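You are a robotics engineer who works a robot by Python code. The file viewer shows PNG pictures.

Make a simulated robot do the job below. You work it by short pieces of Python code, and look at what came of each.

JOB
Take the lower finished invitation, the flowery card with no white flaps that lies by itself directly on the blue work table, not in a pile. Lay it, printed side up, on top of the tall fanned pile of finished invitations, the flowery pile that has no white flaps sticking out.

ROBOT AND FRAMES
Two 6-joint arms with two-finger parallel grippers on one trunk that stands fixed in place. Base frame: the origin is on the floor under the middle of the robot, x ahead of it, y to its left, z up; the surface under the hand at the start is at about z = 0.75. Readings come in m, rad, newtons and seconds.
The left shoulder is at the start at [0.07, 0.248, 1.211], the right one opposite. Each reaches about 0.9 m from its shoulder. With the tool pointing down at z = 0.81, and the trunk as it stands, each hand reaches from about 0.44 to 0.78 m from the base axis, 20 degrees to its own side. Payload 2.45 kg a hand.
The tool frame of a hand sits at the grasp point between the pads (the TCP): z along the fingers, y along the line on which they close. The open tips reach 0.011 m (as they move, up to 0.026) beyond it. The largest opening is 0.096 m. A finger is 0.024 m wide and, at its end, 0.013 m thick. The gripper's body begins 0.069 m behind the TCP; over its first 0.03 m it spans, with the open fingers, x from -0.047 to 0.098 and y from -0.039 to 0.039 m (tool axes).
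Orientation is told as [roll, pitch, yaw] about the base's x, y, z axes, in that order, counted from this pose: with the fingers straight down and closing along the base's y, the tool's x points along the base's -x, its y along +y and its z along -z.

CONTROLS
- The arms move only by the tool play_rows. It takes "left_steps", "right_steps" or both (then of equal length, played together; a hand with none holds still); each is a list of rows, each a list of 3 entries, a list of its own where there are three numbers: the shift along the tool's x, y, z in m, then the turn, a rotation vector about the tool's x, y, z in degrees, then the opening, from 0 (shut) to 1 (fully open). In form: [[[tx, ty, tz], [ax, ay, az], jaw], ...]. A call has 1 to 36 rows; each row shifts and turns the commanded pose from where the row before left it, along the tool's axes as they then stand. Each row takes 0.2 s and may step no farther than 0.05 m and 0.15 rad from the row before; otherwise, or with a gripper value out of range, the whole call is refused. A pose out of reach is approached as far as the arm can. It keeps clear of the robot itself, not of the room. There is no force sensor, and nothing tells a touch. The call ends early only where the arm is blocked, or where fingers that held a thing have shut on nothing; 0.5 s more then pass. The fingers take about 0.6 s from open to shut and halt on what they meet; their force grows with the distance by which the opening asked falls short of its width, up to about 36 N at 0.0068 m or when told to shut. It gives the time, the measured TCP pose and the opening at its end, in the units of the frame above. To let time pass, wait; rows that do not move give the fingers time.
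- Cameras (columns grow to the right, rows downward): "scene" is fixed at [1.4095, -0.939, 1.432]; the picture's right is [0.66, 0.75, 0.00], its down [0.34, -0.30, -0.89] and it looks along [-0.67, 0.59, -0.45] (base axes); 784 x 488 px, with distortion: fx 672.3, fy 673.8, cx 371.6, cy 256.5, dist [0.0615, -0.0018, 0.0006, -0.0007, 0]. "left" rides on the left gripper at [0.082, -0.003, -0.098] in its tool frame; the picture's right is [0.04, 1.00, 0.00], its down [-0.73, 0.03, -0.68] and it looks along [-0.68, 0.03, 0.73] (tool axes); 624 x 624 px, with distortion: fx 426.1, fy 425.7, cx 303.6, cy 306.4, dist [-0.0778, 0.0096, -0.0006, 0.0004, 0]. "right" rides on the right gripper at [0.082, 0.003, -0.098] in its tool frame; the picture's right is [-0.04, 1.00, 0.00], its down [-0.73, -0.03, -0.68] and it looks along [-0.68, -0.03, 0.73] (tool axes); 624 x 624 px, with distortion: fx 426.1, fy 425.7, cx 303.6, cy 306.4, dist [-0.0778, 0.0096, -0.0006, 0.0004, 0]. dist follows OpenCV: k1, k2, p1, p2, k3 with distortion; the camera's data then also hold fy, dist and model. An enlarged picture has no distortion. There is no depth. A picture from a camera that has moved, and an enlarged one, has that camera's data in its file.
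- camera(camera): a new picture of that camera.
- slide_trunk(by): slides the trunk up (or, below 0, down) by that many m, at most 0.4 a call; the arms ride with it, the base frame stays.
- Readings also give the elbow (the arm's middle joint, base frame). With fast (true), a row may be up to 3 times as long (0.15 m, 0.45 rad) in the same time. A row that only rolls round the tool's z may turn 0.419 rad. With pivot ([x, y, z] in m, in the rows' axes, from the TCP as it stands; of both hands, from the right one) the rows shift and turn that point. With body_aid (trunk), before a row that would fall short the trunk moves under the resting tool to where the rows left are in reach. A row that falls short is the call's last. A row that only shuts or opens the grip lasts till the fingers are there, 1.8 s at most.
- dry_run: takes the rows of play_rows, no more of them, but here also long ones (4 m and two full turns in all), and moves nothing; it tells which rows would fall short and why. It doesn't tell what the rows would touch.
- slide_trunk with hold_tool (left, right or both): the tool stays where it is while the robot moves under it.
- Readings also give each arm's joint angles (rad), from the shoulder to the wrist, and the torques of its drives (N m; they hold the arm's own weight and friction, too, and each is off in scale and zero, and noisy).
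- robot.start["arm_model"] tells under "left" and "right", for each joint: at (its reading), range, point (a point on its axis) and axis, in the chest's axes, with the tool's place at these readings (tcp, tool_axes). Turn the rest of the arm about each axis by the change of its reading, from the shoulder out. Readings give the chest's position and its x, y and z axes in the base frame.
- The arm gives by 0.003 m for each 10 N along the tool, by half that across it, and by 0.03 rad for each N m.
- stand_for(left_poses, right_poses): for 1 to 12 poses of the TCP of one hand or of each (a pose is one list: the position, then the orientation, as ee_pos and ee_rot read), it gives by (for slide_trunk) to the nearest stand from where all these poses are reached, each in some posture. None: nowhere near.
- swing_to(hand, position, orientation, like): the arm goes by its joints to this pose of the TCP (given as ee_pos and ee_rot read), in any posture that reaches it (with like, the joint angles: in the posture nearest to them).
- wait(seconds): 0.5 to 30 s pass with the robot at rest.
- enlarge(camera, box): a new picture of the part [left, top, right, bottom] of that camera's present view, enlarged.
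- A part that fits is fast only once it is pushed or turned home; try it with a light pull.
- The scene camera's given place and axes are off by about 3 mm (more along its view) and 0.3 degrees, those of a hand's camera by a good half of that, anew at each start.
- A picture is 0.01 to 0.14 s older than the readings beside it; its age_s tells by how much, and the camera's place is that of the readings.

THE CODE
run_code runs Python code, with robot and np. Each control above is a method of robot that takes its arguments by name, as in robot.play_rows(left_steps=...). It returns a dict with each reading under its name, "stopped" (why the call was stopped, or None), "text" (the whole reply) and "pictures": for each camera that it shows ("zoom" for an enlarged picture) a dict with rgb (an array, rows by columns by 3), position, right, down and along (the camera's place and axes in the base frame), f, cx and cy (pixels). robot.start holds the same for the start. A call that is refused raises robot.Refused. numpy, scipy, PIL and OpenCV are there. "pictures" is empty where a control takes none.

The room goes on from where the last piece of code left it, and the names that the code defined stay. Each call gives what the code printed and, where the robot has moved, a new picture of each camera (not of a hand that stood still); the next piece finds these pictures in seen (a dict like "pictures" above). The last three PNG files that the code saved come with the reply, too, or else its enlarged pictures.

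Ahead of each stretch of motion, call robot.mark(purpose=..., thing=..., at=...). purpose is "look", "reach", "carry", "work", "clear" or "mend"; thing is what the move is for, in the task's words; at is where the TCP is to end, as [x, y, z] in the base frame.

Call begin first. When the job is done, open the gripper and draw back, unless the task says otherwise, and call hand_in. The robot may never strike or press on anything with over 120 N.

Request:
begin()

```text
The code runs in /workdir/runs/start0.
time_s: 0.0
left_ee_pos: [0.6795, 0.2475, 1.0731]
left_ee_rot: [0.002, -0.001, 0.0]
left_gripper_width: 0.096
left_joint angles: [2.21, 0.002, 0.0, 1.161, 0.0, -1.047, 0.0]
left_joint torques: [21.99, 2.0, -1.43, -7.3, -0.1, -0.24, -0.42]
left_elbow: [0.3918, 0.2464, 1.4118]
right_ee_pos: [0.4284, -0.4899, 1.1007]
right_ee_rot: [0.002, 0.002, 0.002]
right_gripper_width: 0.0961
right_joint angles: [2.967, 0.983, 0.0, 1.955, -1.079, -1.194, 0.342]
right_joint torques: [9.39, -19.7, -0.79, -5.79, -0.14, 0.07, 0.04]
right_elbow: [0.1376, -0.5622, 1.4141]
trunk travel left (down, up): [-0.695, 0.145]
chest position: [0.0048, -0.0013, 1.2104]
chest axes: [[1.0, -0.0002, -0.0037], [0.0002, 1.0, 0.0014], [0.0037, -0.0014, 1.0]]
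at 0 s; pictures: scene, right, left
```

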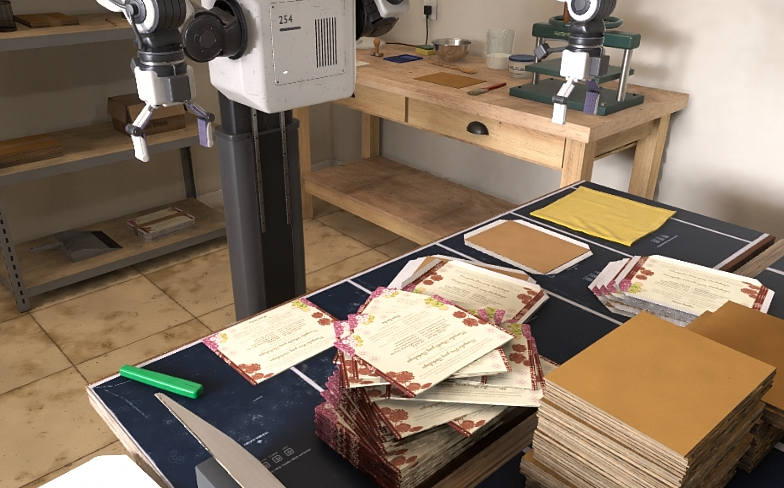

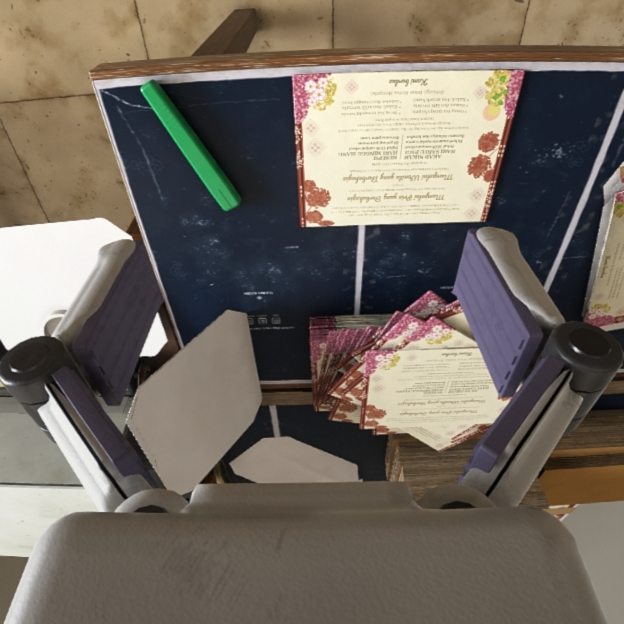

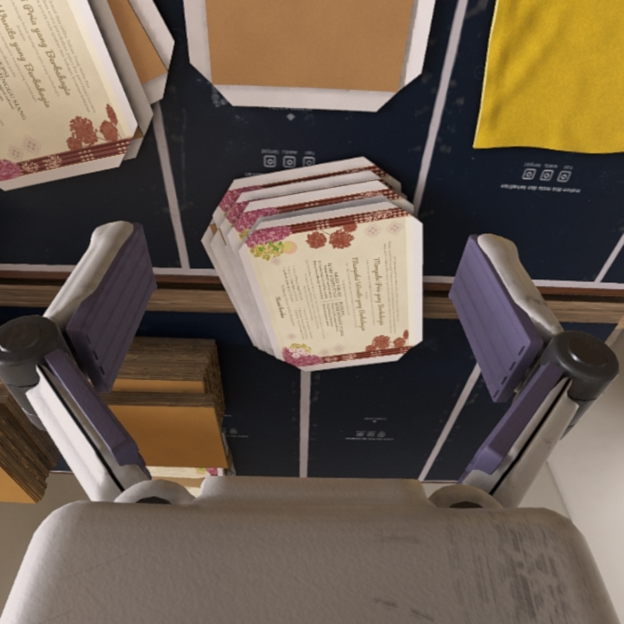

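```python
import cv2, json
from PIL import Image
S=robot.start
print(S.keys())
for k,p in S['pictures'].items():
    print(k,{a:(b if a!='rgb' else b.shape) for a,b in p.items()})
print(S['arm_model'])
z1=robot.enlarge(camera='scene',box=[180,270,380,400])
z2=robot.enlarge(camera='scene',box=[290,260,570,488])
z3=robot.enlarge(camera='right',box=[270,20,550,300])
```

```text
dict_keys(['stopped', 'text', 'time_s', 'left_ee_pos', 'left_ee_rot', 'left_gripper_width', 'left_joint angles', 'left_joint torques', 'left_elbow', 'right_ee_pos', 'right_ee_rot', 'right_gripper_width', 'right_joint angles', 'right_joint torques', 'right_elbow', 'trunk travel left (down, up)', 'chest position', 'chest axes', 'pictures', 'arm_model'])
scene {'position': array([ 1.4095, -0.939 ,  1.432 ]), 'right': array([0.6648, 0.747 , 0.    ]), 'down': array([ 0.3382, -0.301 , -0.8916]), 'along': array([-0.6661,  0.5927, -0.4528]), 'f': 672.3, 'cx': 371.6, 'cy': 256.5, 'fy': 673.8, 'dist': array([ 0.0615, -0.0018,  0.0006, -0.0007,  0.    ]), 'model': 'radial', 'age_s': 0.111, 'rgb': (488, 784, 3)}
right {'position': array([ 0.3461, -0.4877,  1.1991]), 'right': array([0.0414, 0.9991, 0.003 ]), 'down': array([ 0.7346, -0.0324,  0.6777]), 'along': array([ 0.6772, -0.0259, -0.7353]), 'f': 426.1, 'cx': 303.6, 'cy': 306.4, 'fy': 425.7, 'dist': array([-0.0778,  0.0096, -0.0006,  0.0004,  0.    ]), 'model': 'radial', 'age_s': 0.127, 'rgb': (624, 624, 3)}
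left {'position': array([0.5981, 0.2453, 1.1706]), 'right': array([-0.0381,  0.9993,  0.0015]), 'down': array([0.7349, 0.027 , 0.6777]), 'along': array([ 0.6771,  0.0269, -0.7353]), 'f': 426.1, 'cx': 303.6, 'cy': 306.4, 'fy': 425.7, 'dist': array([-0.0778,  0.0096, -0.0006,  0.0004,  0.    ]), 'model': 'radial', 'age_s': 0.103, 'rgb': (624, 624, 3)}
{'left': {'at': [2.21011, 0.00105, 0.0, 1.16064, -0.00035, -1.04632, -0.00052], 'range': [[-1.15192, 2.96706], [-0.40143, 2.56563], [0.0, 0.0], [0.03491, 2.51327], [-2.86234, 2.86234], [-2.00713, 2.00713], [-3.00197, 3.00197]], 'point': [[0.0655, 0.1776, 0.0002], [0.0655, 0.2499, 0.0001], [0.1557, 0.2501, 0.0677], [0.3848, 0.2506, 0.2007], [0.4867, 0.2506, 0.1783], [0.6706, 0.2505, 0.0736], [0.671, 0.2505, 0.0186]], 'axis': [[0.0, -1.0, 0.0014], [-0.5996, 0.0011, 0.8003], [0.0, 0.0, 0.0], [-0.0008, 1.0, -0.002], [-0.869, 0.0003, 0.4949], [0.0006, -1.0, 0.0016], [-0.0067, 0.0016, 1.0]], 'slides': [False, False, False, False, False, False, False], 'tcp': [0.672, 0.2502, -0.133], 'tool_axes': [[-1.0, -0.0001, -0.0067], [-0.0001, 1.0, -0.0016], [0.0067, -0.0016, -1.0]]}, 'right': {'at': [2.96636, 0.98332, 0.0, 1.95425, -1.07826, -1.19363, 0.34139], 'range': [[-1.15192, 2.96706], [-0.40143, 2.56563], [0.0, 0.0], [0.03491, 2.51327], [-2.86234, 2.86234], [-2.00713, 2.00713], [-3.00197, 3.00197]], 'point': [[0.0655, -0.1742, 0.0007], [0.0655, -0.2465, 0.0008], [0.0762, -0.3403, 0.0625], [0.1316, -0.559, 0.2012], [0.2332, -0.552, 0.1788], [0.4191, -0.4862, 0.102], [0.4194, -0.4863, 0.047]], 'axis': [[0.0, -1.0, 0.0014], [0.9853, -0.0002, -0.1707], [0.0, 0.0, 0.0], [0.142, 0.5554, 0.8193], [0.8784, 0.3109, -0.363], [0.335, -0.9422, 0.0036], [0.0065, -0.0015, -1.0]], 'slides': [False, False, False, False, False, False, False], 'tcp': [0.4204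, -0.4865, -0.1046], 'tool_axes': [[-1.0, -0.0003, -0.0065], [-0.0003, 1.0, -0.0015], [0.0065, -0.0015, -1.0]]}}
at 0 s; pictures: 002_zoom.png, 003_zoom.png, 004_zoom.png
```

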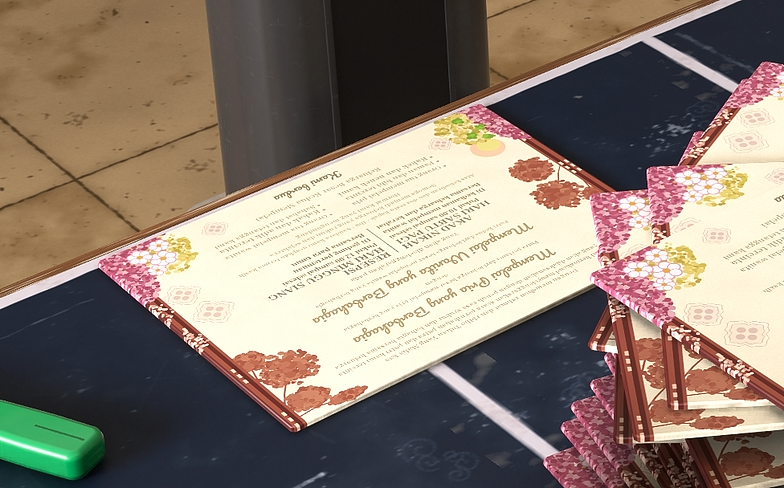

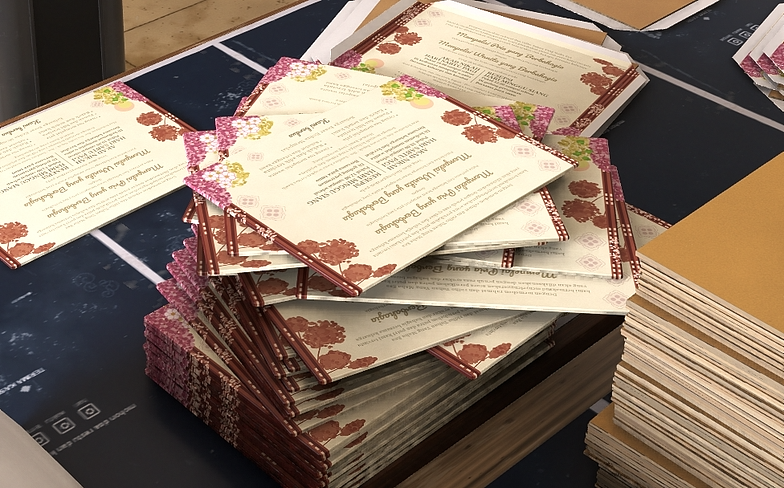

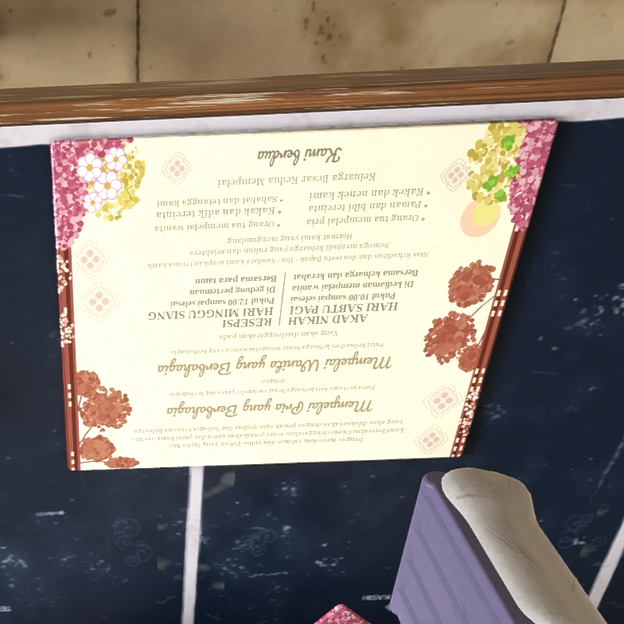

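```python
def ray(p,uv):
    fx=p['f']; fy=p.get('fy',fx)
    K=np.array([[fx,0,p['cx']],[0,fy,p['cy']],[0,0,1.]])
    d=p.get('dist',None)
    if d is None: x=np.array([(uv[0]-p['cx'])/fx,(uv[1]-p['cy'])/fy])
    else: x=cv2.undistortPoints(np.array([[uv]],float),K,np.array(d,float))[0,0]
    v=np.array(p['right'])*x[0]+np.array(p['down'])*x[1]+np.array(p['along'])
    return np.array(p['position']),v/np.linalg.norm(v)
def onz(p,uv,z):
    o,v=ray(p,uv); return o+v*(z-o[2])/v[2]
def tri(*obs):
    A=np.zeros((3,3));b=np.zeros(3);R=[]
    for p,uv in obs:
        o,v=ray(p,uv);M=np.eye(3)-np.outer(v,v);A+=M;b+=M@o;R.append((o,M))
    X=np.linalg.solve(A,b)
    return X,[round(float(np.linalg.norm(M@(X-o))),4) for o,M in R]
def proj(p,X):
    d=np.array(X)-p['position'];x=d@p['right']/(d@p['along']);y=d@p['down']/(d@p['along'])
    k=p.get('dist',None)
    if k is not None:
        r2=x*x+y*y;s=1+k[0]*r2+k[1]*r2*r2
        x,y=x*s+2*k[2]*x*y+k[3]*(r2+2*x*x),y*s+k[2]*(r2+2*y*y)+2*k[3]*x*y
    return np.array([p['cx']+p['f']*x,p['cy']+p.get('fy',p['f'])*y])
np.set_printoptions(precision=4,suppress=True)
Z1=z1['pictures']['zoom'];Z2=z2['pictures']['zoom'];Z3=z3['pictures']['zoom']
print({a:b for a,b in Z1.items() if a!='rgb'})
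sc=S['pictures']['scene'];rc=S['pictures']['right'];lc=S['pictures']['left']
for a,b in [((98,260),(51,141)),((480,103),(558,120)),((299,427),(69,469))]:
    print(tri((Z1,a),(Z3,b)))
print('table corner',tri((sc,(87,387)),(rc,(91,72))))
z4=robot.enlarge(camera='right',box=[290,270,530,510])
z5=robot.enlarge(camera='scene',box=[170,305,280,385])
z6=robot.enlarge(camera='right',box=[250,20,370,140])
```

```text
{'position': array([ 1.4095, -0.939 ,  1.432 ]), 'right': array([0.6648, 0.747 , 0.    ]), 'down': array([ 0.3382, -0.301 , -0.8916]), 'along': array([-0.6661,  0.5927, -0.4528]), 'f': 2538.8, 'cx': 735.9, 'cy': -50.7, 'age_s': 0.111}
(array([ 0.454 , -0.4984,  0.7546]), [0.0033, 0.0033])
(array([ 0.4552, -0.2731,  0.7527]), [0.0025, 0.0025])
(array([ 0.6255, -0.4976,  0.7538]), [0.0039, 0.0039])
table corner (array([ 0.4408, -0.6961,  0.7475]), [0.0034, 0.0034])
at 0 s; pictures: 005_zoom.png, 006_zoom.png, 007_zoom.png
```

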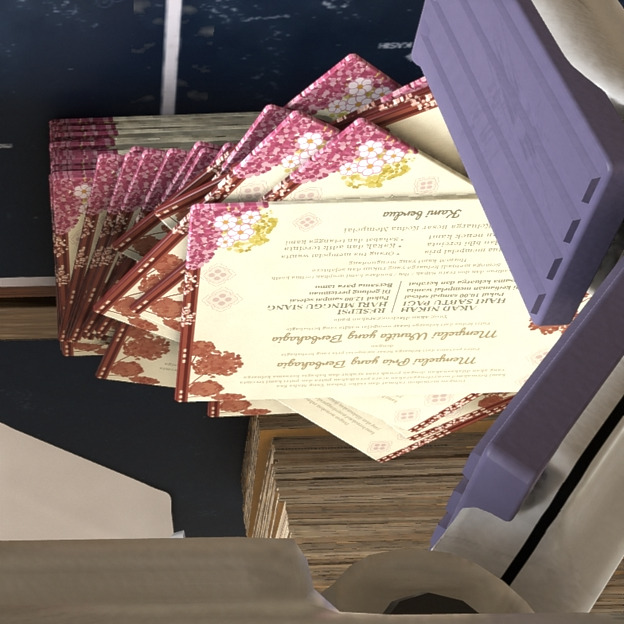

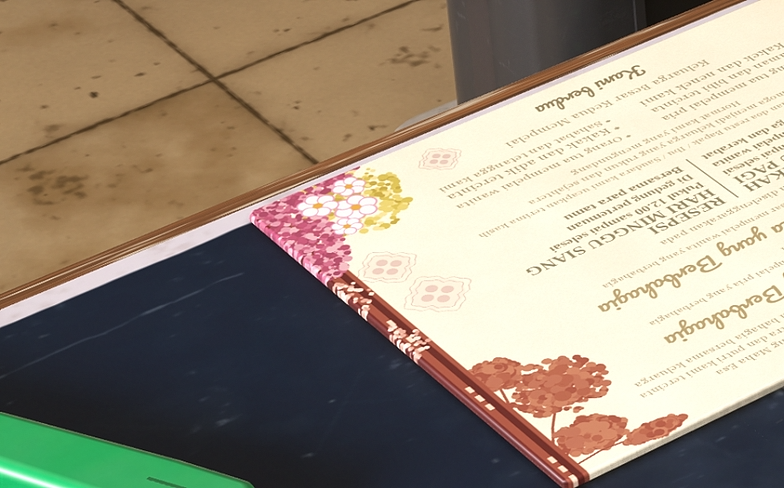

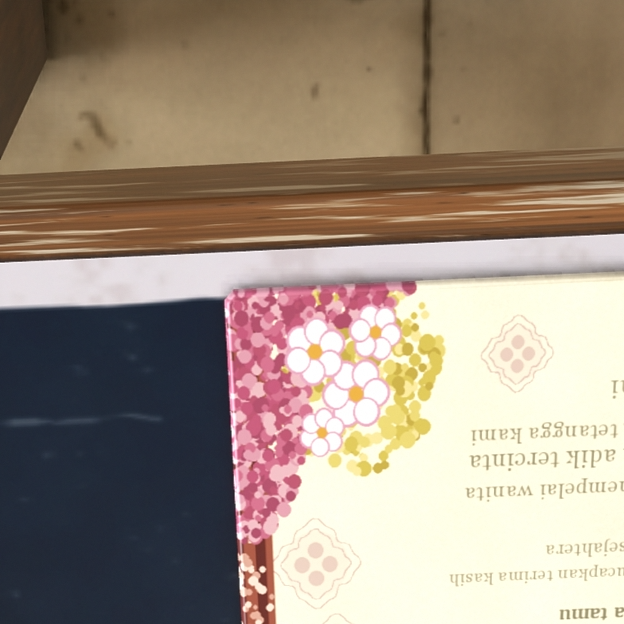

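```python
Z4=z4['pictures']['zoom'];Z5=z5['pictures']['zoom'];Z6=z6['pictures']['zoom']
print('pile top',tri((Z2,(185,180)),(Z4,(189,204))),tri((Z2,(357,293)),(Z4,(175,402))))
for uv in [(185,180),(357,293),(405,75),(578,161)]:
    print(onz(Z2,uv,0.87))
for uv in [(226,295),(226,253),(226,240),(226,195),(226,163)]:
    print(uv,onz(Z6,uv,0.75))
z7=robot.enlarge(camera='scene',box=[60,350,230,488])
z8=robot.enlarge(camera='right',box=[60,0,280,220])
z9=robot.enlarge(camera='scene',box=[230,345,300,400])
```

```text
pile top (array([ 0.7414, -0.4245,  0.8562]), [0.0039, 0.0039]) (array([ 0.9124, -0.4248,  0.8607]), [0.0026, 0.0026])
[ 0.7564 -0.432   0.87  ]
[ 0.9199 -0.4299  0.87  ]
[ 0.7579 -0.2169  0.87  ]
[ 0.9198 -0.2135  0.87  ]
(226, 295) [ 0.4546 -0.5015  0.75  ]
(226, 253) [ 0.4473 -0.5011  0.75  ]
(226, 240) [ 0.4451 -0.5009  0.75  ]
(226, 195) [ 0.4375 -0.5005  0.75  ]
(226, 163) [ 0.4323 -0.5002  0.75  ]
at 0 s; pictures: 008_zoom.png, 009_zoom.png, 010_zoom.png
```

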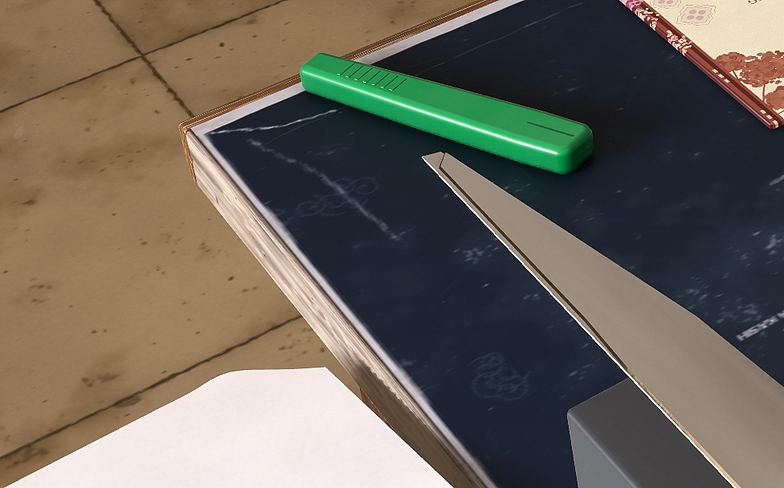

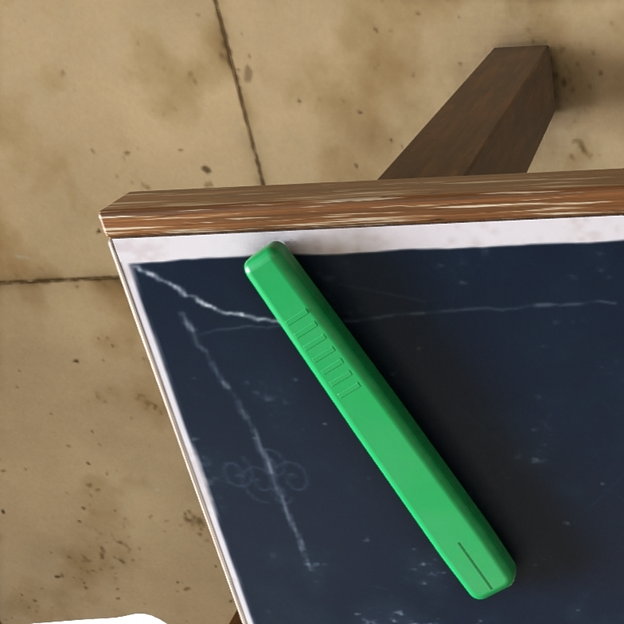

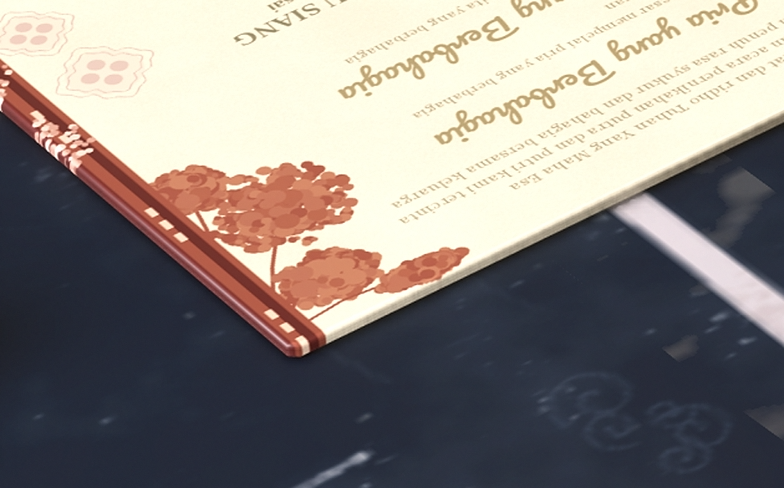

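```python
za=robot.enlarge(camera='scene',box=[320,275,450,356])
zb=robot.enlarge(camera='right',box=[350,275,475,400])
zc=robot.enlarge(camera='scene',box=[310,330,440,411])
```

```text
at 0 s; pictures: 011_zoom.png, 012_zoom.png, 013_zoom.png
```

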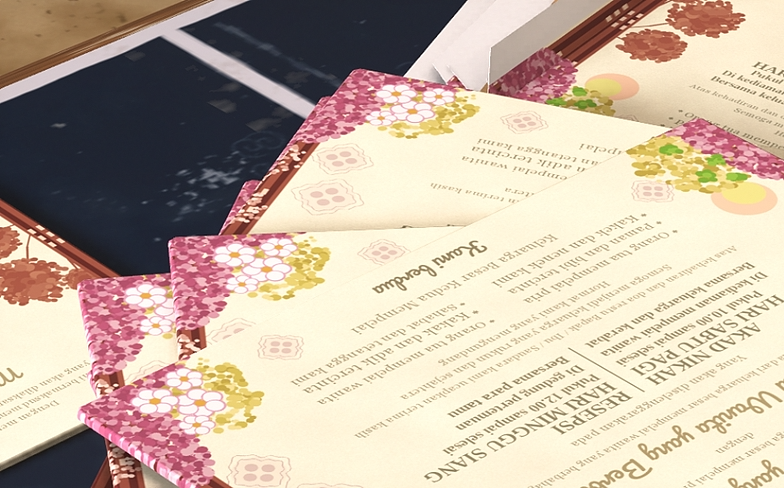

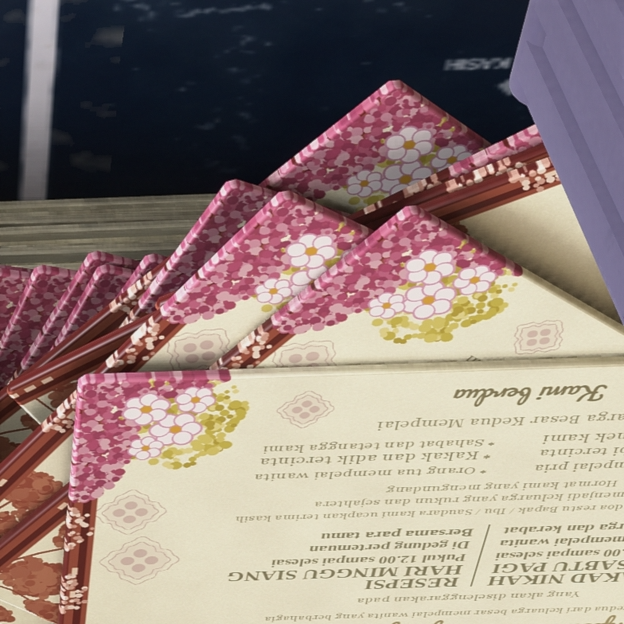

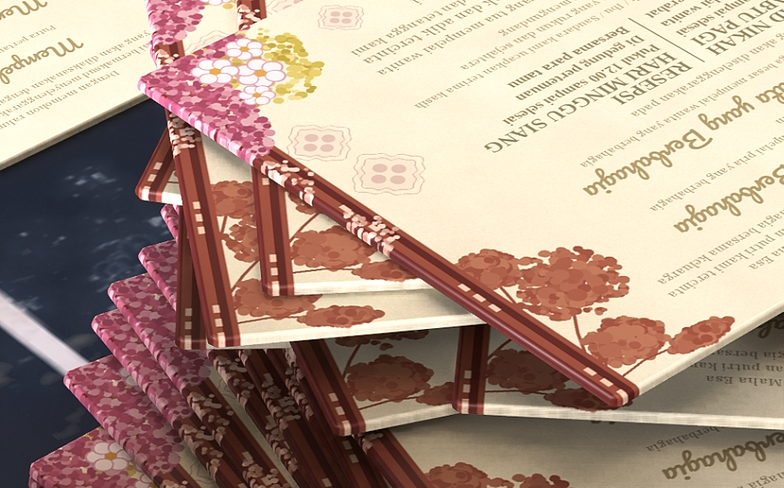

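```python
ZA=za['pictures']['zoom'];ZB=zb['pictures']['zoom'];ZC=zc['pictures']['zoom']
print('top',tri((ZA,(80,409)),(ZB,(79,378))))
print('top flower',tri((ZA,(181,376)),(ZB,(188,400))))
print('2nd',tri((ZA,(170,239)),(ZB,(412,209))))
print('3rd',tri((ZA,(80,279)),(ZB,(287,194))))
for uv in [(356,70),(322,98),(246,182)]:
    print(uv,onz(ZA,uv,0.845),onz(ZA,uv,0.83))
def topview(p,z,x0,x1,y0,y1,s=2000):
    xs=np.arange(x1,x0,-1/s);ys=np.arange(y1,y0,-1/s)
    X,Y=np.meshgrid(xs,ys,indexing='ij')
    P=np.stack([X,Y,np.full_like(X,z)],-1)
    uv=proj(p,P)
    im=cv2.remap(p['rgb'],uv[0].astype(np.float32),uv[1].astype(np.float32),cv2.INTER_LINEAR)
    im=np.ascontiguousarray(im)
    for x in np.arange(np.ceil(x0*20)/20,x1,0.05):
        r=int((x1-x)*s);cv2.line(im,(0,r),(im.shape[1],r),(0,200,255),1);cv2.putText(im,'%.2f'%x,(0,r-2),0,0.45,(0,255,0),1)
    for y in np.arange(np.ceil(y0*20)/20,y1,0.05):
        c=int((y1-y)*s);cv2.line(im,(c,0),(c,im.shape[0]),(0,200,255),1);cv2.putText(im,'%.2f'%y,(c+2,12),0,0.45,(0,255,0),1)
    return im
Image.fromarray(topview(Z2,0.858,0.62,1.0,-0.52,-0.1)).save('tv1.png')
Image.fromarray(topview(Z4,0.858,0.62,1.0,-0.52,-0.1)).save('tv2.png')
from scipy.spatial.transform import Rotation as Rot
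R0=np.diag([-1.,1,-1])
def Rof(rpy): return Rot.from_euler('xyz',rpy).as_matrix()@R0
def rpyof(R): return Rot.from_matrix(R@R0.T).as_euler('xyz')
AM=S['arm_model']['right']
CH=np.array(S['chest position']);CA=np.array(S['chest axes']).T
def fk(q,ch=CH,pts=False):
    R=np.eye(3);t=np.zeros(3);P=[]
    for i in range(7):
        a=np.array(AM['axis'][i]);p=np.array(AM['point'][i])
        P.append(ch+CA@(R@p+t))
        if not a.any(): continue
        Ri=Rot.from_rotvec(a/np.linalg.norm(a)*(q[i]-AM['at'][i])).as_matrix()
        t=t+R@(p-Ri@p);R=R@Ri
    pos=ch+CA@(R@np.array(AM['tcp'])+t);Rt=CA@R@np.array(AM['tool_axes']).T
    return (pos,Rt,P) if pts else (pos,Rt)
from scipy.optimize import least_squares
lo=np.array([r[0] for r in AM['range']]);hi=np.array([r[1] for r in AM['range']]);idx=[0,1,3,4,5,6]
def ik(pos,R,q0,ch=CH):
    def f(x):
        q=np.zeros(7);q[idx]=x;p,Rt=fk(q,ch)
        return np.r_[p-pos,0.2*Rot.from_matrix(Rt@R.T).as_rotvec()]
    r=least_squares(f,np.clip(np.array(q0)[idx],lo[idx]+1e-4,hi[idx]-1e-4),bounds=(lo[idx],hi[idx]))
    q=np.zeros(7);q[idx]=r.x
    return q,np.linalg.norm(r.fun)
def Rp(pitch,yaw=0,s=1):
    # tool z along heading yaw, pitched down by pitch (deg); closing axis in the vertical plane; s=+1: tool y up
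    p=np.radians(pitch);y=np.radians(yaw)
    z=np.array([np.cos(p)*np.cos(y),np.cos(p)*np.sin(y),-np.sin(p)])
    yy=s*np.array([np.sin(p)*np.cos(y),np.sin(p)*np.sin(y),np.cos(p)])
    return np.stack([np.cross(yy,z),yy,z],1)
q0=np.array(S['right_joint angles']);print(fk(q0))
for s in (1,-1):
    q=q0;print('s',s,Rp(0,0,s)[:,0])
    for pos,pi in [((0.55,-0.385,0.775),90),((0.55,-0.385,0.775),60),((0.55,-0.385,0.775),45),((0.49,-0.385,0.775),45),((0.40,-0.385,0.77),20),((0.36,-0.385,0.752),0),((0.40,-0.385,0.752),0),((0.45,-0.36,0.9),0),((0.73,-0.31,0.88),10),((0.73,-0.31,0.88),45)]:
        q,e=ik(np.array(pos),Rp(pi,0,s),q);print(pos,pi,q,round(e,4),fk(q,pts=True)[2][3])
```

```text
top (array([ 0.7408, -0.4244,  0.8575]), [0.003, 0.003])
top flower (array([ 0.7483, -0.3973,  0.8591]), [0.0026, 0.0026])
2nd (array([ 0.689 , -0.3507,  0.8533]), [0.002, 0.002])
3rd (array([ 0.6855, -0.3793,  0.8508]), [0.0023, 0.0023])
(356, 70) [ 0.6422 -0.2386  0.845 ] [ 0.6226 -0.2207  0.83  ]
(322, 98) [ 0.6479 -0.2571  0.845 ] [ 0.6284 -0.2397  0.83  ]
(246, 182) [ 0.6689 -0.3044  0.845 ] [ 0.65   -0.2882  0.83  ]
(array([ 0.4246, -0.4877,  1.1038]), array([[-1.    , -0.0004,  0.0029],
       [-0.0004,  1.    , -0.0011],
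       [-0.0029, -0.0011, -1.    ]]))
s 1 [-0.  1.  0.]
(0.55, -0.385, 0.775) 90 [ 1.8159  0.3228  0.      1.4889 -0.2446 -0.3238  1.4894] 0.0 [ 0.4235 -0.3671  1.267 ]
(0.55, -0.385, 0.775) 60 [ 1.8169  0.4255  0.      1.8101 -0.2358  0.5049  1.367 ] 0.0 [ 0.4098 -0.403   1.264 ]
(0.55, -0.385, 0.775) 45 [ 1.7271  0.4491  0.      1.8631 -0.3321  0.9001  1.4103] 0.0 [ 0.4095 -0.411   1.2327]
(0.49, -0.385, 0.775) 45 [ 1.7102  0.5362  0.      2.0206 -0.3615  1.054   1.3124] 0.0 [ 0.3945 -0.4398  1.2248]
(0.4, -0.385, 0.77) 20 [ 1.3127  0.5464  0.      2.0359 -0.5735  1.8759  1.3238] 0.0 [ 0.3728 -0.4431  1.0987]
(0.36, -0.385, 0.752) 0 [ 1.1543  0.5875  0.      1.8649 -0.7762  2.0071  1.3233] 0.0499 [ 0.3437 -0.4561  1.0557]
(0.4, -0.385, 0.752) 0 [ 1.1722  0.5031  0.      1.7962 -0.6278  2.0071  1.4096] 0.0369 [ 0.3616 -0.429   1.0542]
(0.45, -0.36, 0.9) 0 [ 1.5777  0.6277  0.      2.209  -0.7545  2.0071  1.1511] 0.0144 [ 0.3746 -0.4685  1.1817]
(0.73, -0.31, 0.88) 10 [ 1.6718  0.1453  0.      1.5    -0.1488  1.2253  1.5817] 0.0 [ 0.4433 -0.3023  1.2173]
(0.73, -0.31, 0.88) 45 [ 1.895   0.144   0.      1.4875 -0.1735  0.379   1.603 ] 0.0 [ 0.4327 -0.3018  1.2997]
s -1 [ 0. -1.  0.]
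(0.55, -0.385, 0.775) 90 [ 1.8158  0.3228  0.      1.4887 -0.2444 -0.324  -1.6524] 0.0 [ 0.4235 -0.3671  1.267 ]
(0.55, -0.385, 0.775) 60 [ 1.817   0.4255  0.      1.81   -0.2359  0.5047 -1.7745] 0.0 [ 0.4098 -0.403   1.264 ]
(0.55, -0.385, 0.775) 45 [ 1.7273  0.4492  0.      1.8631 -0.3322  0.8999 -1.7313] 0.0 [ 0.4095 -0.411   1.2327]
(0.49, -0.385, 0.775) 45 [ 1.7104  0.5363  0.      2.0206 -0.3615  1.0538 -1.8293] 0.0 [ 0.3944 -0.4399  1.2249]
(0.4, -0.385, 0.77) 20 [ 1.3129  0.5466  0.      2.036  -0.5737  1.8757 -1.8179] 0.0 [ 0.3727 -0.4432  1.0988]
(0.36, -0.385, 0.752) 0 [ 1.1544  0.5876  0.      1.865  -0.7764  2.0071 -1.8184] 0.0499 [ 0.3437 -0.4562  1.0558]
(0.4, -0.385, 0.752) 0 [ 1.1723  0.5033  0.      1.7964 -0.628   2.0071 -1.7321] 0.0369 [ 0.3616 -0.4291  1.0543]
(0.45, -0.36, 0.9) 0 [ 1.5778  0.6278  0.      2.2091 -0.7546  2.0071 -1.9905] 0.0144 [ 0.3746 -0.4686  1.1818]
(0.73, -0.31, 0.88) 10 [ 1.6719  0.1454  0.      1.5001 -0.1488  1.2253 -1.5599] 0.0 [ 0.4433 -0.3023  1.2173]
(0.73, -0.31, 0.88) 45 [ 1.895   0.1441  0.      1.4874 -0.1736  0.3788 -1.5385] 0.0 [ 0.4327 -0.3018  1.2997]
at 0 s; pictures: tv1.png, tv2.png
```

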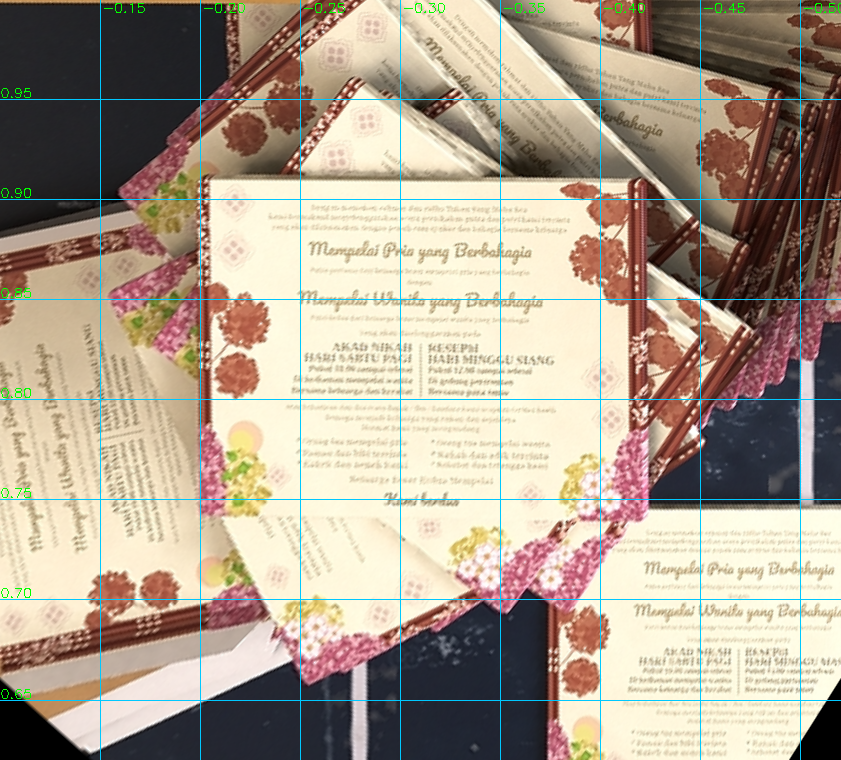

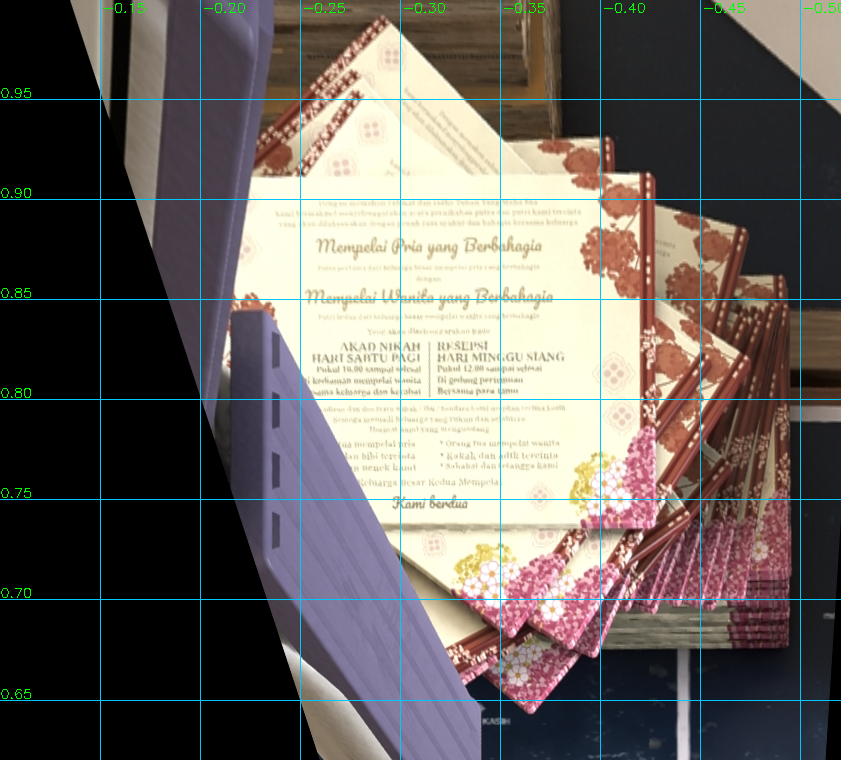

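```python
print('base corner',tri((Z2,(146,317)),(Z4,(51,172))))
for dz in (0,-0.1,-0.2):
  ch=CH+np.array([0,0,dz])
  for yaw in (0,15,30,40,50):
    q=q0
    h=np.array([np.cos(np.radians(yaw)),np.sin(np.radians(yaw)),0])
    g=np.array([0.39,-0.5,0.752])
    for pi in (90,60,30,10):
        q,e=ik(g-0.04*h+np.array([0,0,0.03]),Rp(pi,yaw,1),q,ch)
    q1,e1=ik(g-0.04*h,Rp(0,yaw,1),q,ch)
    q2,e2=ik(g,Rp(0,yaw,1),q1,ch)
    q3,e3=ik(np.array([0.45,-0.5,0.88]),Rp(0,yaw,1),q2,ch)
    q4,e4=ik(np.array([0.725,-0.45,0.86]),Rp(0,yaw,1),q3,ch)
    print(dz,yaw,q1.round(2),round(e1,3),q2.round(2),round(e2,3),round(q3[5],2),round(e3,3),q4.round(2),round(e4,3))
```

```text
base corner (array([ 0.7797, -0.4915,  0.7963]), [0.0043, 0.0043])
0 0 [ 2.47  2.46  0.    1.59 -2.45  0.66  1.56] 0.0 [ 2.58  2.48  0.    1.55 -2.5   0.58  1.59] 0.0 0.52 0.0 [ 2.97  2.46  0.    1.76 -0.66  0.1  -0.24] 0.16
0 15 [ 2.52  2.37  0.    1.42 -2.85  0.81  1.99] 0.0 [ 2.59  2.4   0.    1.46 -2.86  0.69  1.98] 0.008 0.54 0.0 [ 2.97  2.4   0.    1.73 -0.9  -0.05  0.06] 0.162
0 30 [ 2.45  2.23  0.    1.46 -2.86  0.84  2.06] 0.039 [ 2.5   2.27  0.    1.53 -2.86  0.7   2.04] 0.048 0.71 0.0 [ 2.97  2.33  0.    1.7  -0.72 -0.2  -0.08] 0.172
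0 40 [ 2.79  2.32  0.    1.03 -0.26 -1.29 -0.71] 0.0 [ 2.83  2.36  0.    1.09 -0.32 -1.2  -0.67] 0.0 -0.9 0.0 [ 2.97  2.3   0.    1.68 -0.69 -0.3  -0.09] 0.183
0 50 [ 2.97  2.34  0.    0.82 -0.47 -1.53 -0.63] 0.001 [ 2.97  2.37  0.    0.93 -0.49 -1.42 -0.6 ] 0.001 -1.14 0.0 [ 2.97  2.26  0.    1.66 -0.67 -0.39 -0.1 ] 0.196
-0.1 0 [ 2.2   2.11  0.    1.93 -1.83  0.8   1.13] 0.0 [ 2.35  2.16  0.    1.9  -1.82  0.66  1.12] 0.0 1.12 0.02 [ 1.78  0.48  0.    1.48 -0.49  1.28  1.62] 0.0
-0.1 15 [ 2.17  1.97  0.    1.77 -2.17  0.87  1.55] 0.0 [ 2.33  2.06  0.    1.77 -2.26  0.7   1.61] 0.0 1.01 0.032 [ 1.75  0.56  0.    1.34 -0.87  1.25  1.8 ] 0.0
-0.1 30 [ 2.27  1.95  0.    1.58  0.54 -0.97 -1.17] 0.0 [ 2.42  2.03  0.    1.6   0.41 -0.83 -1.07] 0.0 -1.0 0.028 [ 1.67  0.6   0.    1.1   1.94 -1.3  -1.09] 0.0
-0.1 40 [ 2.42  1.99  0.    1.43  0.23 -1.09 -0.9 ] 0.0 [ 2.53  2.05  0.    1.48  0.11 -0.98 -0.82] 0.0 -1.04 0.018 [ 1.57  0.59  0.    0.87  1.79 -1.39 -0.89] 0.0
-0.1 50 [ 2.62  2.05  0.    1.27 -0.07 -1.28 -0.67] 0.0 [ 2.68  2.09  0.    1.35 -0.15 -1.18 -0.62] 0.0 -1.1 0.003 [ 1.38  0.57  0.    0.48  1.73 -1.52 -0.64] 0.0
-0.2 0 [ 2.78  1.76  0.    2.51 -2.86 -1.29  2.88] 0.182 [ 2.81  1.82  0.    2.38 -2.86 -1.07  2.75] 0.164 -1.13 0.121 [ 2.97  1.73  0.    1.93 -2.86 -0.16  2.69] 0.155
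-0.2 15 [ 1.85  1.57  0.    1.91 -1.76  1.39  1.3 ] 0.046 [ 1.97  1.57  0.    1.93 -1.71  1.23  1.3 ] 0.036 1.05 0.087 [ 2.04  0.65  0.    1.52 -0.96  1.09  1.75] 0.0
-0.2 30 [ 1.94  1.57  0.    1.66  1.03 -1.37 -1.45] 0.045 [ 2.04  1.57  0.    1.73  1.05 -1.21 -1.47] 0.035 -1.04 0.08 [ 1.97  0.68  0.    1.3   1.8  -1.15 -1.09] 0.0
-0.2 40 [ 2.03  1.57  0.    1.52  0.8  -1.39 -1.23] 0.036 [ 2.11  1.57  0.    1.62  0.8  -1.23 -1.24] 0.028 -1.11 0.064 [ 1.88  0.67  0.    1.11  1.63 -1.28 -0.89] 0.0
-0.2 50 [ 2.13  1.57  0.    1.43  0.59 -1.42 -1.04] 0.022 [ 2.19  1.57  0.    1.54  0.59 -1.27 -1.05] 0.016 -1.2 0.045 [ 1.76  0.64  0.    0.85  1.53 -1.45 -0.7 ] 0.0
at 0 s; pictures: none, as the robot has not moved
```

```python
from scipy.spatial.transform import Slerp
def ikl(pos,R,q0,ch=CH,n=25):
    q=np.array(q0,float).copy()
    def f(q):
        p,Rt=fk(q,ch);return np.r_[p-pos,0.2*Rot.from_matrix(Rt@R.T).as_rotvec()]
    for it in range(n):
        e=f(q)
        if np.linalg.norm(e)<1e-4:break
        J=np.stack([(f(q+1e-5*np.eye(7)[i])-e)/1e-5 for i in idx],1)
        d=-np.linalg.solve(J.T@J+1e-5*np.eye(6),J.T@e)
        d*=min(1,0.2/np.abs(d).max());q[idx]+=d
    return q,np.linalg.norm(f(q))
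def follow(q,poses,ch=CH,n=8):
    out=[];p0,Ra=fk(q,ch)
    for p1,Rb in poses:
        sl=Slerp([0,1],Rot.from_matrix([Ra,Rb]));m=9
        for t in np.linspace(0,1,n+1)[1:]:
            q,e=ikl(p0+(np.array(p1)-p0)*t,sl(t).as_matrix(),q,ch)
            m=min(m,np.min(np.minimum(q-lo,hi-q)[idx]))
        out.append((q.round(2),round(e,3),round(m,2)));p0,Ra=np.array(p1),Rb
    return out
for dz in (0.05,0,-0.08,-0.15):
  ch=CH+np.array([0,0,dz])
  for yaw in (0,20,35,50):
    h=np.array([np.cos(np.radians(yaw)),np.sin(np.radians(yaw)),0])
    g=np.array([0.395,-0.5,0.752])
    o=follow(q0,[((0.55,-0.40,0.78),Rp(90,yaw)),((0.49,-0.40,0.78),Rp(90,yaw)),(g-0.04*h,Rp(0,yaw)),(g,Rp(0,yaw)),((0.5,-0.49,0.88),Rp(0,yaw)),((0.725,-0.45,0.86),Rp(0,yaw))],ch)
    print(dz,yaw,*o[2:],sep='\n    ')
```

```text
0.05
    0
    (array([ 0.85,  0.57,  0.  ,  1.37, -3.63, -2.12,  4.84]), np.float64(0.0), np.float64(-1.84))
    (array([ 0.9 ,  0.55,  0.  ,  1.33, -3.62, -2.03,  4.85]), np.float64(0.0), np.float64(-1.85))
    (array([ 1.42,  0.72,  0.  ,  1.7 , -3.88, -1.81,  4.63]), np.float64(0.0), np.float64(-1.82))
    (array([ 1.32,  0.36,  0.  ,  0.99, -3.51, -1.28,  4.91]), np.float64(0.0), np.float64(-1.91))
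0.05
    20
    (array([ 0.79,  0.67,  0.  ,  1.11, -0.88,  2.04,  1.71]), np.float64(0.0), np.float64(-0.04))
    (array([ 0.85,  0.64,  0.  ,  1.12, -0.86,  1.98,  1.72]), np.float64(0.0), np.float64(-0.03))
    (array([ 1.41,  0.82,  0.  ,  1.5 , -1.16,  1.69,  1.58]), np.float64(0.0), np.float64(0.05))
    (array([ 1.19,  0.44,  0.  ,  0.68, -0.79,  1.29,  2.07]), np.float64(0.0), np.float64(0.34))
0.05
    35
    (array([ 0.71,  0.7 ,  0.  ,  0.83, -1.05,  2.02,  1.83]), np.float64(0.0), np.float64(-0.01))
    (array([ 0.79,  0.67,  0.  ,  0.88, -1.07,  1.96,  1.8 ]), np.float64(0.0), np.float64(-0.0))
    (array([ 1.38,  0.83,  0.  ,  1.3 , -1.41,  1.69,  1.73]), np.float64(0.0), np.float64(0.06))
    (array([ 0.94,  0.46,  0.  ,  0.12, -0.99,  1.31,  2.45]), np.float64(0.022), np.float64(0.08))
0.05
    50
    (array([ 0.45,  0.69,  0.  ,  0.23,  2.15, -1.99, -1.  ]), np.float64(0.007), np.float64(0.02))
    (array([ 0.28,  0.65,  0.  , -0.14,  2.31, -1.81, -0.83]), np.float64(0.0), np.float64(-0.17))
    (array([ 0.26,  0.73,  0.  , -0.68,  2.39, -1.48, -0.41]), np.float64(0.0), np.float64(-0.72))
    (array([ 1.05,  0.48,  0.  ,  0.28,  1.94, -1.61, -0.68]), np.float64(0.084), np.float64(-0.63))
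0
    0
    (array([ 1.  ,  0.68,  0.  ,  1.58, -3.82, -2.15,  4.7 ]), np.float64(0.0), np.float64(-1.7))
    (array([ 1.06,  0.65,  0.  ,  1.55, -3.79, -2.07,  4.73]), np.float64(0.0), np.float64(-1.73))
    (array([ 1.61,  0.85,  0.  ,  1.85, -4.01, -1.71,  4.5 ]), np.float64(0.0), np.float64(-1.69))
    (array([ 1.48,  0.4 ,  0.  ,  1.2 , -3.55, -1.31,  4.86]), np.float64(0.0), np.float64(-1.86))
0
    20
    (array([ 0.98,  0.79,  0.  ,  1.35, -4.23, -2.03,  4.72]), np.float64(0.0), np.float64(-1.71))
    (array([ 1.04,  0.75,  0.  ,  1.35, -4.2 , -1.97,  4.73]), np.float64(0.0), np.float64(-1.73))
    (array([ 1.63,  0.97,  0.  ,  1.66, -4.45, -1.54,  4.65]), np.float64(0.0), np.float64(-1.7))
    (array([ 1.4 ,  0.49,  0.  ,  0.95, -4.01, -1.32,  5.12]), np.float64(0.0), np.float64(-2.12))
0
    35
    (array([ 0.94,  0.82,  0.  ,  1.11, -4.44, -2.  ,  4.82]), np.float64(0.0), np.float64(-1.9))
    (array([ 1.  ,  0.78,  0.  ,  1.16, -4.43, -1.95,  4.81]), np.float64(0.0), np.float64(-1.82))
    (array([ 1.6 ,  0.96,  0.  ,  1.46, -4.72, -1.55,  4.83]), np.float64(0.0), np.float64(-1.85))
    (array([ 1.22,  0.51,  0.  ,  0.53, -4.24, -1.37,  5.44]), np.float64(0.0), np.float64(-2.43))
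0
    50
    (array([ 0.84,  0.8 ,  0.  ,  0.8 ,  1.74, -2.04, -1.3 ]), np.float64(0.0), np.float64(-0.04))
    (array([ 0.94,  0.77,  0.  ,  0.91,  1.69, -1.98, -1.36]), np.float64(0.0), np.float64(-0.03))
    (array([ 1.52,  0.9 ,  0.  ,  1.23,  1.39, -1.67, -1.28]), np.float64(0.0), np.float64(0.06))
    (array([ 1.14,  0.51,  0.  ,  0.32,  1.88, -1.58, -0.66]), np.float64(0.051), np.float64(0.08))
-0.08
    0
    (array([ 1.27,  0.93,  0.  ,  1.87, -4.17, -2.04,  4.45]), np.float64(0.0), np.float64(-1.45))
    (array([ 1.33,  0.89,  0.  ,  1.83, -4.1 , -1.97,  4.49]), np.float64(0.0), np.float64(-1.49))
    (array([ 2.01,  1.19,  0.  ,  2.05, -4.18, -1.35,  4.26]), np.float64(0.0), np.float64(-1.46))
    (array([ 1.72,  0.47,  0.  ,  1.43, -3.62, -1.29,  4.78]), np.float64(0.0), np.float64(-1.78))
-0.08
    20
    (array([ 1.32,  1.07,  0.  ,  1.64, -4.59, -1.82,  4.55]), np.float64(0.0), np.float64(-1.9))
    (array([ 1.36,  1.  ,  0.  ,  1.65, -4.52, -1.78,  4.56]), np.float64(0.0), np.float64(-1.72))
    (array([ 2.14,  1.38,  0.  ,  1.85, -4.75, -1.  ,  4.6 ]), np.float64(0.0), np.float64(-1.89))
    (array([ 1.66,  0.56,  0.  ,  1.22, -4.11, -1.27,  5.03]), np.float64(0.0), np.float64(-2.03))
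-0.08
    35
    (array([ 1.31,  1.07,  0.  ,  1.44,  1.47, -1.8 , -1.58]), np.float64(0.0), np.float64(0.21))
    (array([ 1.36,  1.01,  0.  ,  1.47,  1.52, -1.75, -1.59]), np.float64(0.0), np.float64(0.22))
    (array([ 2.06,  1.27,  0.  ,  1.66,  1.24, -1.14, -1.37]), np.float64(0.0), np.float64(0.33))
    (array([ 1.56,  0.58,  0.  ,  0.94,  1.89, -1.36, -0.98]), np.float64(0.0), np.float64(0.61))
-0.08
    50
    (array([ 2.71,  2.13,  0.  ,  1.19, -0.19, -1.32, -0.62]), np.float64(0.0), np.float64(0.25))
    (array([ 2.76,  2.17,  0.  ,  1.27, -0.25, -1.22, -0.57]), np.float64(0.0), np.float64(0.21))
    (array([ 2.97,  2.03,  0.  ,  1.44, -0.28, -1.01, -0.27]), np.float64(0.0), np.float64(-0.0))
    (array([ 4.11,  2.59,  0.  ,  0.23, -1.22, -1.44, -0.29]), np.float64(0.0), np.float64(-1.15))
-0.15
    0
    (array([ 1.85,  1.61,  0.  ,  2.08, -4.61, -1.31,  4.19]), np.float64(0.0), np.float64(-1.75))
    (array([ 2.16,  1.85,  0.  ,  2.04, -4.66, -0.93,  4.14]), np.float64(0.0), np.float64(-1.79))
    (array([ 2.48,  1.61,  0.  ,  2.19, -4.24, -0.81,  3.99]), np.float64(0.05), np.float64(-1.69))
    (array([ 1.92,  0.52,  0.  ,  1.57, -3.66, -1.22,  4.71]), np.float64(0.0), np.float64(-1.71))
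-0.15
    20
    (array([ 1.79,  1.49,  0.  ,  1.85, -1.76,  1.3 ,  1.36]), np.float64(0.023), np.float64(0.11))
    (array([ 2.12,  1.73,  0.  ,  1.85, -1.96,  0.93,  1.48]), np.float64(0.009), np.float64(0.66))
    (array([ 2.56,  1.66,  0.  ,  1.98, -1.66,  0.51,  1.36]), np.float64(0.047), np.float64(0.4))
    (array([ 1.88,  0.62,  0.  ,  1.38, -1.05,  1.18,  1.85]), np.float64(0.0), np.float64(0.54))
-0.15
    35
    (array([ 1.95,  1.58,  0.  ,  1.64,  0.95, -1.22, -1.41]), np.float64(0.013), np.float64(0.09))
    (array([ 2.15,  1.67,  0.  ,  1.68,  0.82, -1.03, -1.3 ]), np.float64(0.0), np.float64(0.61))
    (array([ 2.63,  1.67,  0.  ,  1.77,  0.82, -0.58, -1.11]), np.float64(0.039), np.float64(0.34))
    (array([ 1.78,  0.64,  0.  ,  1.12,  1.78, -1.28, -1.  ]), np.float64(0.0), np.float64(0.42))
-0.15
    50
    (array([ 2.38,  1.81,  0.  ,  1.42,  0.27, -1.24, -0.85]), np.float64(0.0), np.float64(0.12))
    (array([ 2.5 ,  1.88,  0.  ,  1.49,  0.15, -1.11, -0.76]), np.float64(0.0), np.float64(0.47))
    (array([ 2.77,  1.72,  0.  ,  1.58,  0.15, -0.92, -0.47]), np.float64(0.0), np.float64(0.2))
    (array([ 3.96,  2.53,  0.  ,  0.72, -1.18, -1.32,  0.06]), np.float64(0.0), np.float64(-0.99))
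at 0 s; pictures: none, as the robot has not moved
```

```python
Z7=z7['pictures']['zoom'];Z8=z8['pictures']['zoom']
for a in [(422,156),(445,152),(700,313)]:
    for b in [(226,310),(245,311),(262,400),(138,385)]:
        print(a,b,tri((Z7,a),(rc,b)))
print('cutter',tri((Z7,(312,62)),(Z8,(263,255))),tri((Z7,(578,135)),(Z8,(497,588))))
zd=robot.enlarge(camera='right',box=[90,280,330,520])
ze=robot.enlarge(camera='scene',box=[130,370,320,488])
```

```text
(422, 156) (226, 310) (array([ 0.6637, -0.6272,  0.8412]), [0.0397, 0.0397])
(422, 156) (245, 311) (array([ 0.6626, -0.6156,  0.8407]), [0.0503, 0.0503])
(422, 156) (262, 400) (array([ 0.7371, -0.6207,  0.9032]), [0.0717, 0.0717])
(422, 156) (138, 385) (array([ 0.7329, -0.6943,  0.904 ]), [0.0001, 0.0001])
(445, 152) (226, 310) (array([ 0.6653, -0.6232,  0.8406]), [0.0354, 0.0354])
(445, 152) (245, 311) (array([ 0.6643, -0.6116,  0.8399]), [0.046, 0.046])
(445, 152) (262, 400) (array([ 0.7388, -0.617 ,  0.9024]), [0.0679, 0.0679])
(445, 152) (138, 385) (array([ 0.734 , -0.6906,  0.9039]), [0.0037, 0.0037])
(700, 313) (226, 310) (array([ 0.7364, -0.6036,  0.7797]), [0.0045, 0.0045])
(700, 313) (245, 311) (array([ 0.7364, -0.5899,  0.7768]), [0.0079, 0.0079])
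(700, 313) (262, 400) (array([ 0.8172, -0.5987,  0.8539]), [0.0377, 0.0377])
(700, 313) (138, 385) (array([ 0.804 , -0.6822,  0.8646]), [0.0441, 0.0441])
cutter (array([ 0.4523, -0.6382,  0.7635]), [0.0024, 0.0024]) (array([ 0.5873, -0.5744,  0.766 ]), [0.0025, 0.0025])
at 0 s; pictures: 014_zoom.png, 015_zoom.png
```

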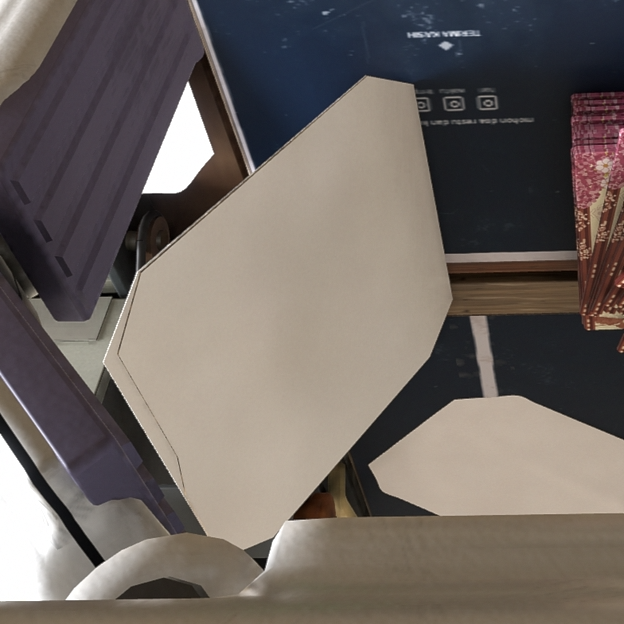

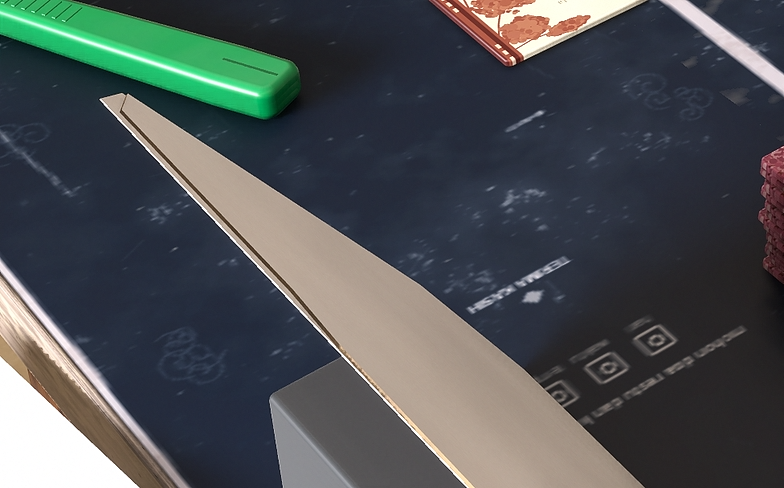

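```python
zf=robot.enlarge(camera='scene',box=[70,365,130,415])
zg=robot.enlarge(camera='right',box=[75,50,135,110])
zh=robot.enlarge(camera='scene',box=[545,165,615,210])
```

```text
at 0 s; pictures: 016_zoom.png, 017_zoom.png, 018_zoom.png
```

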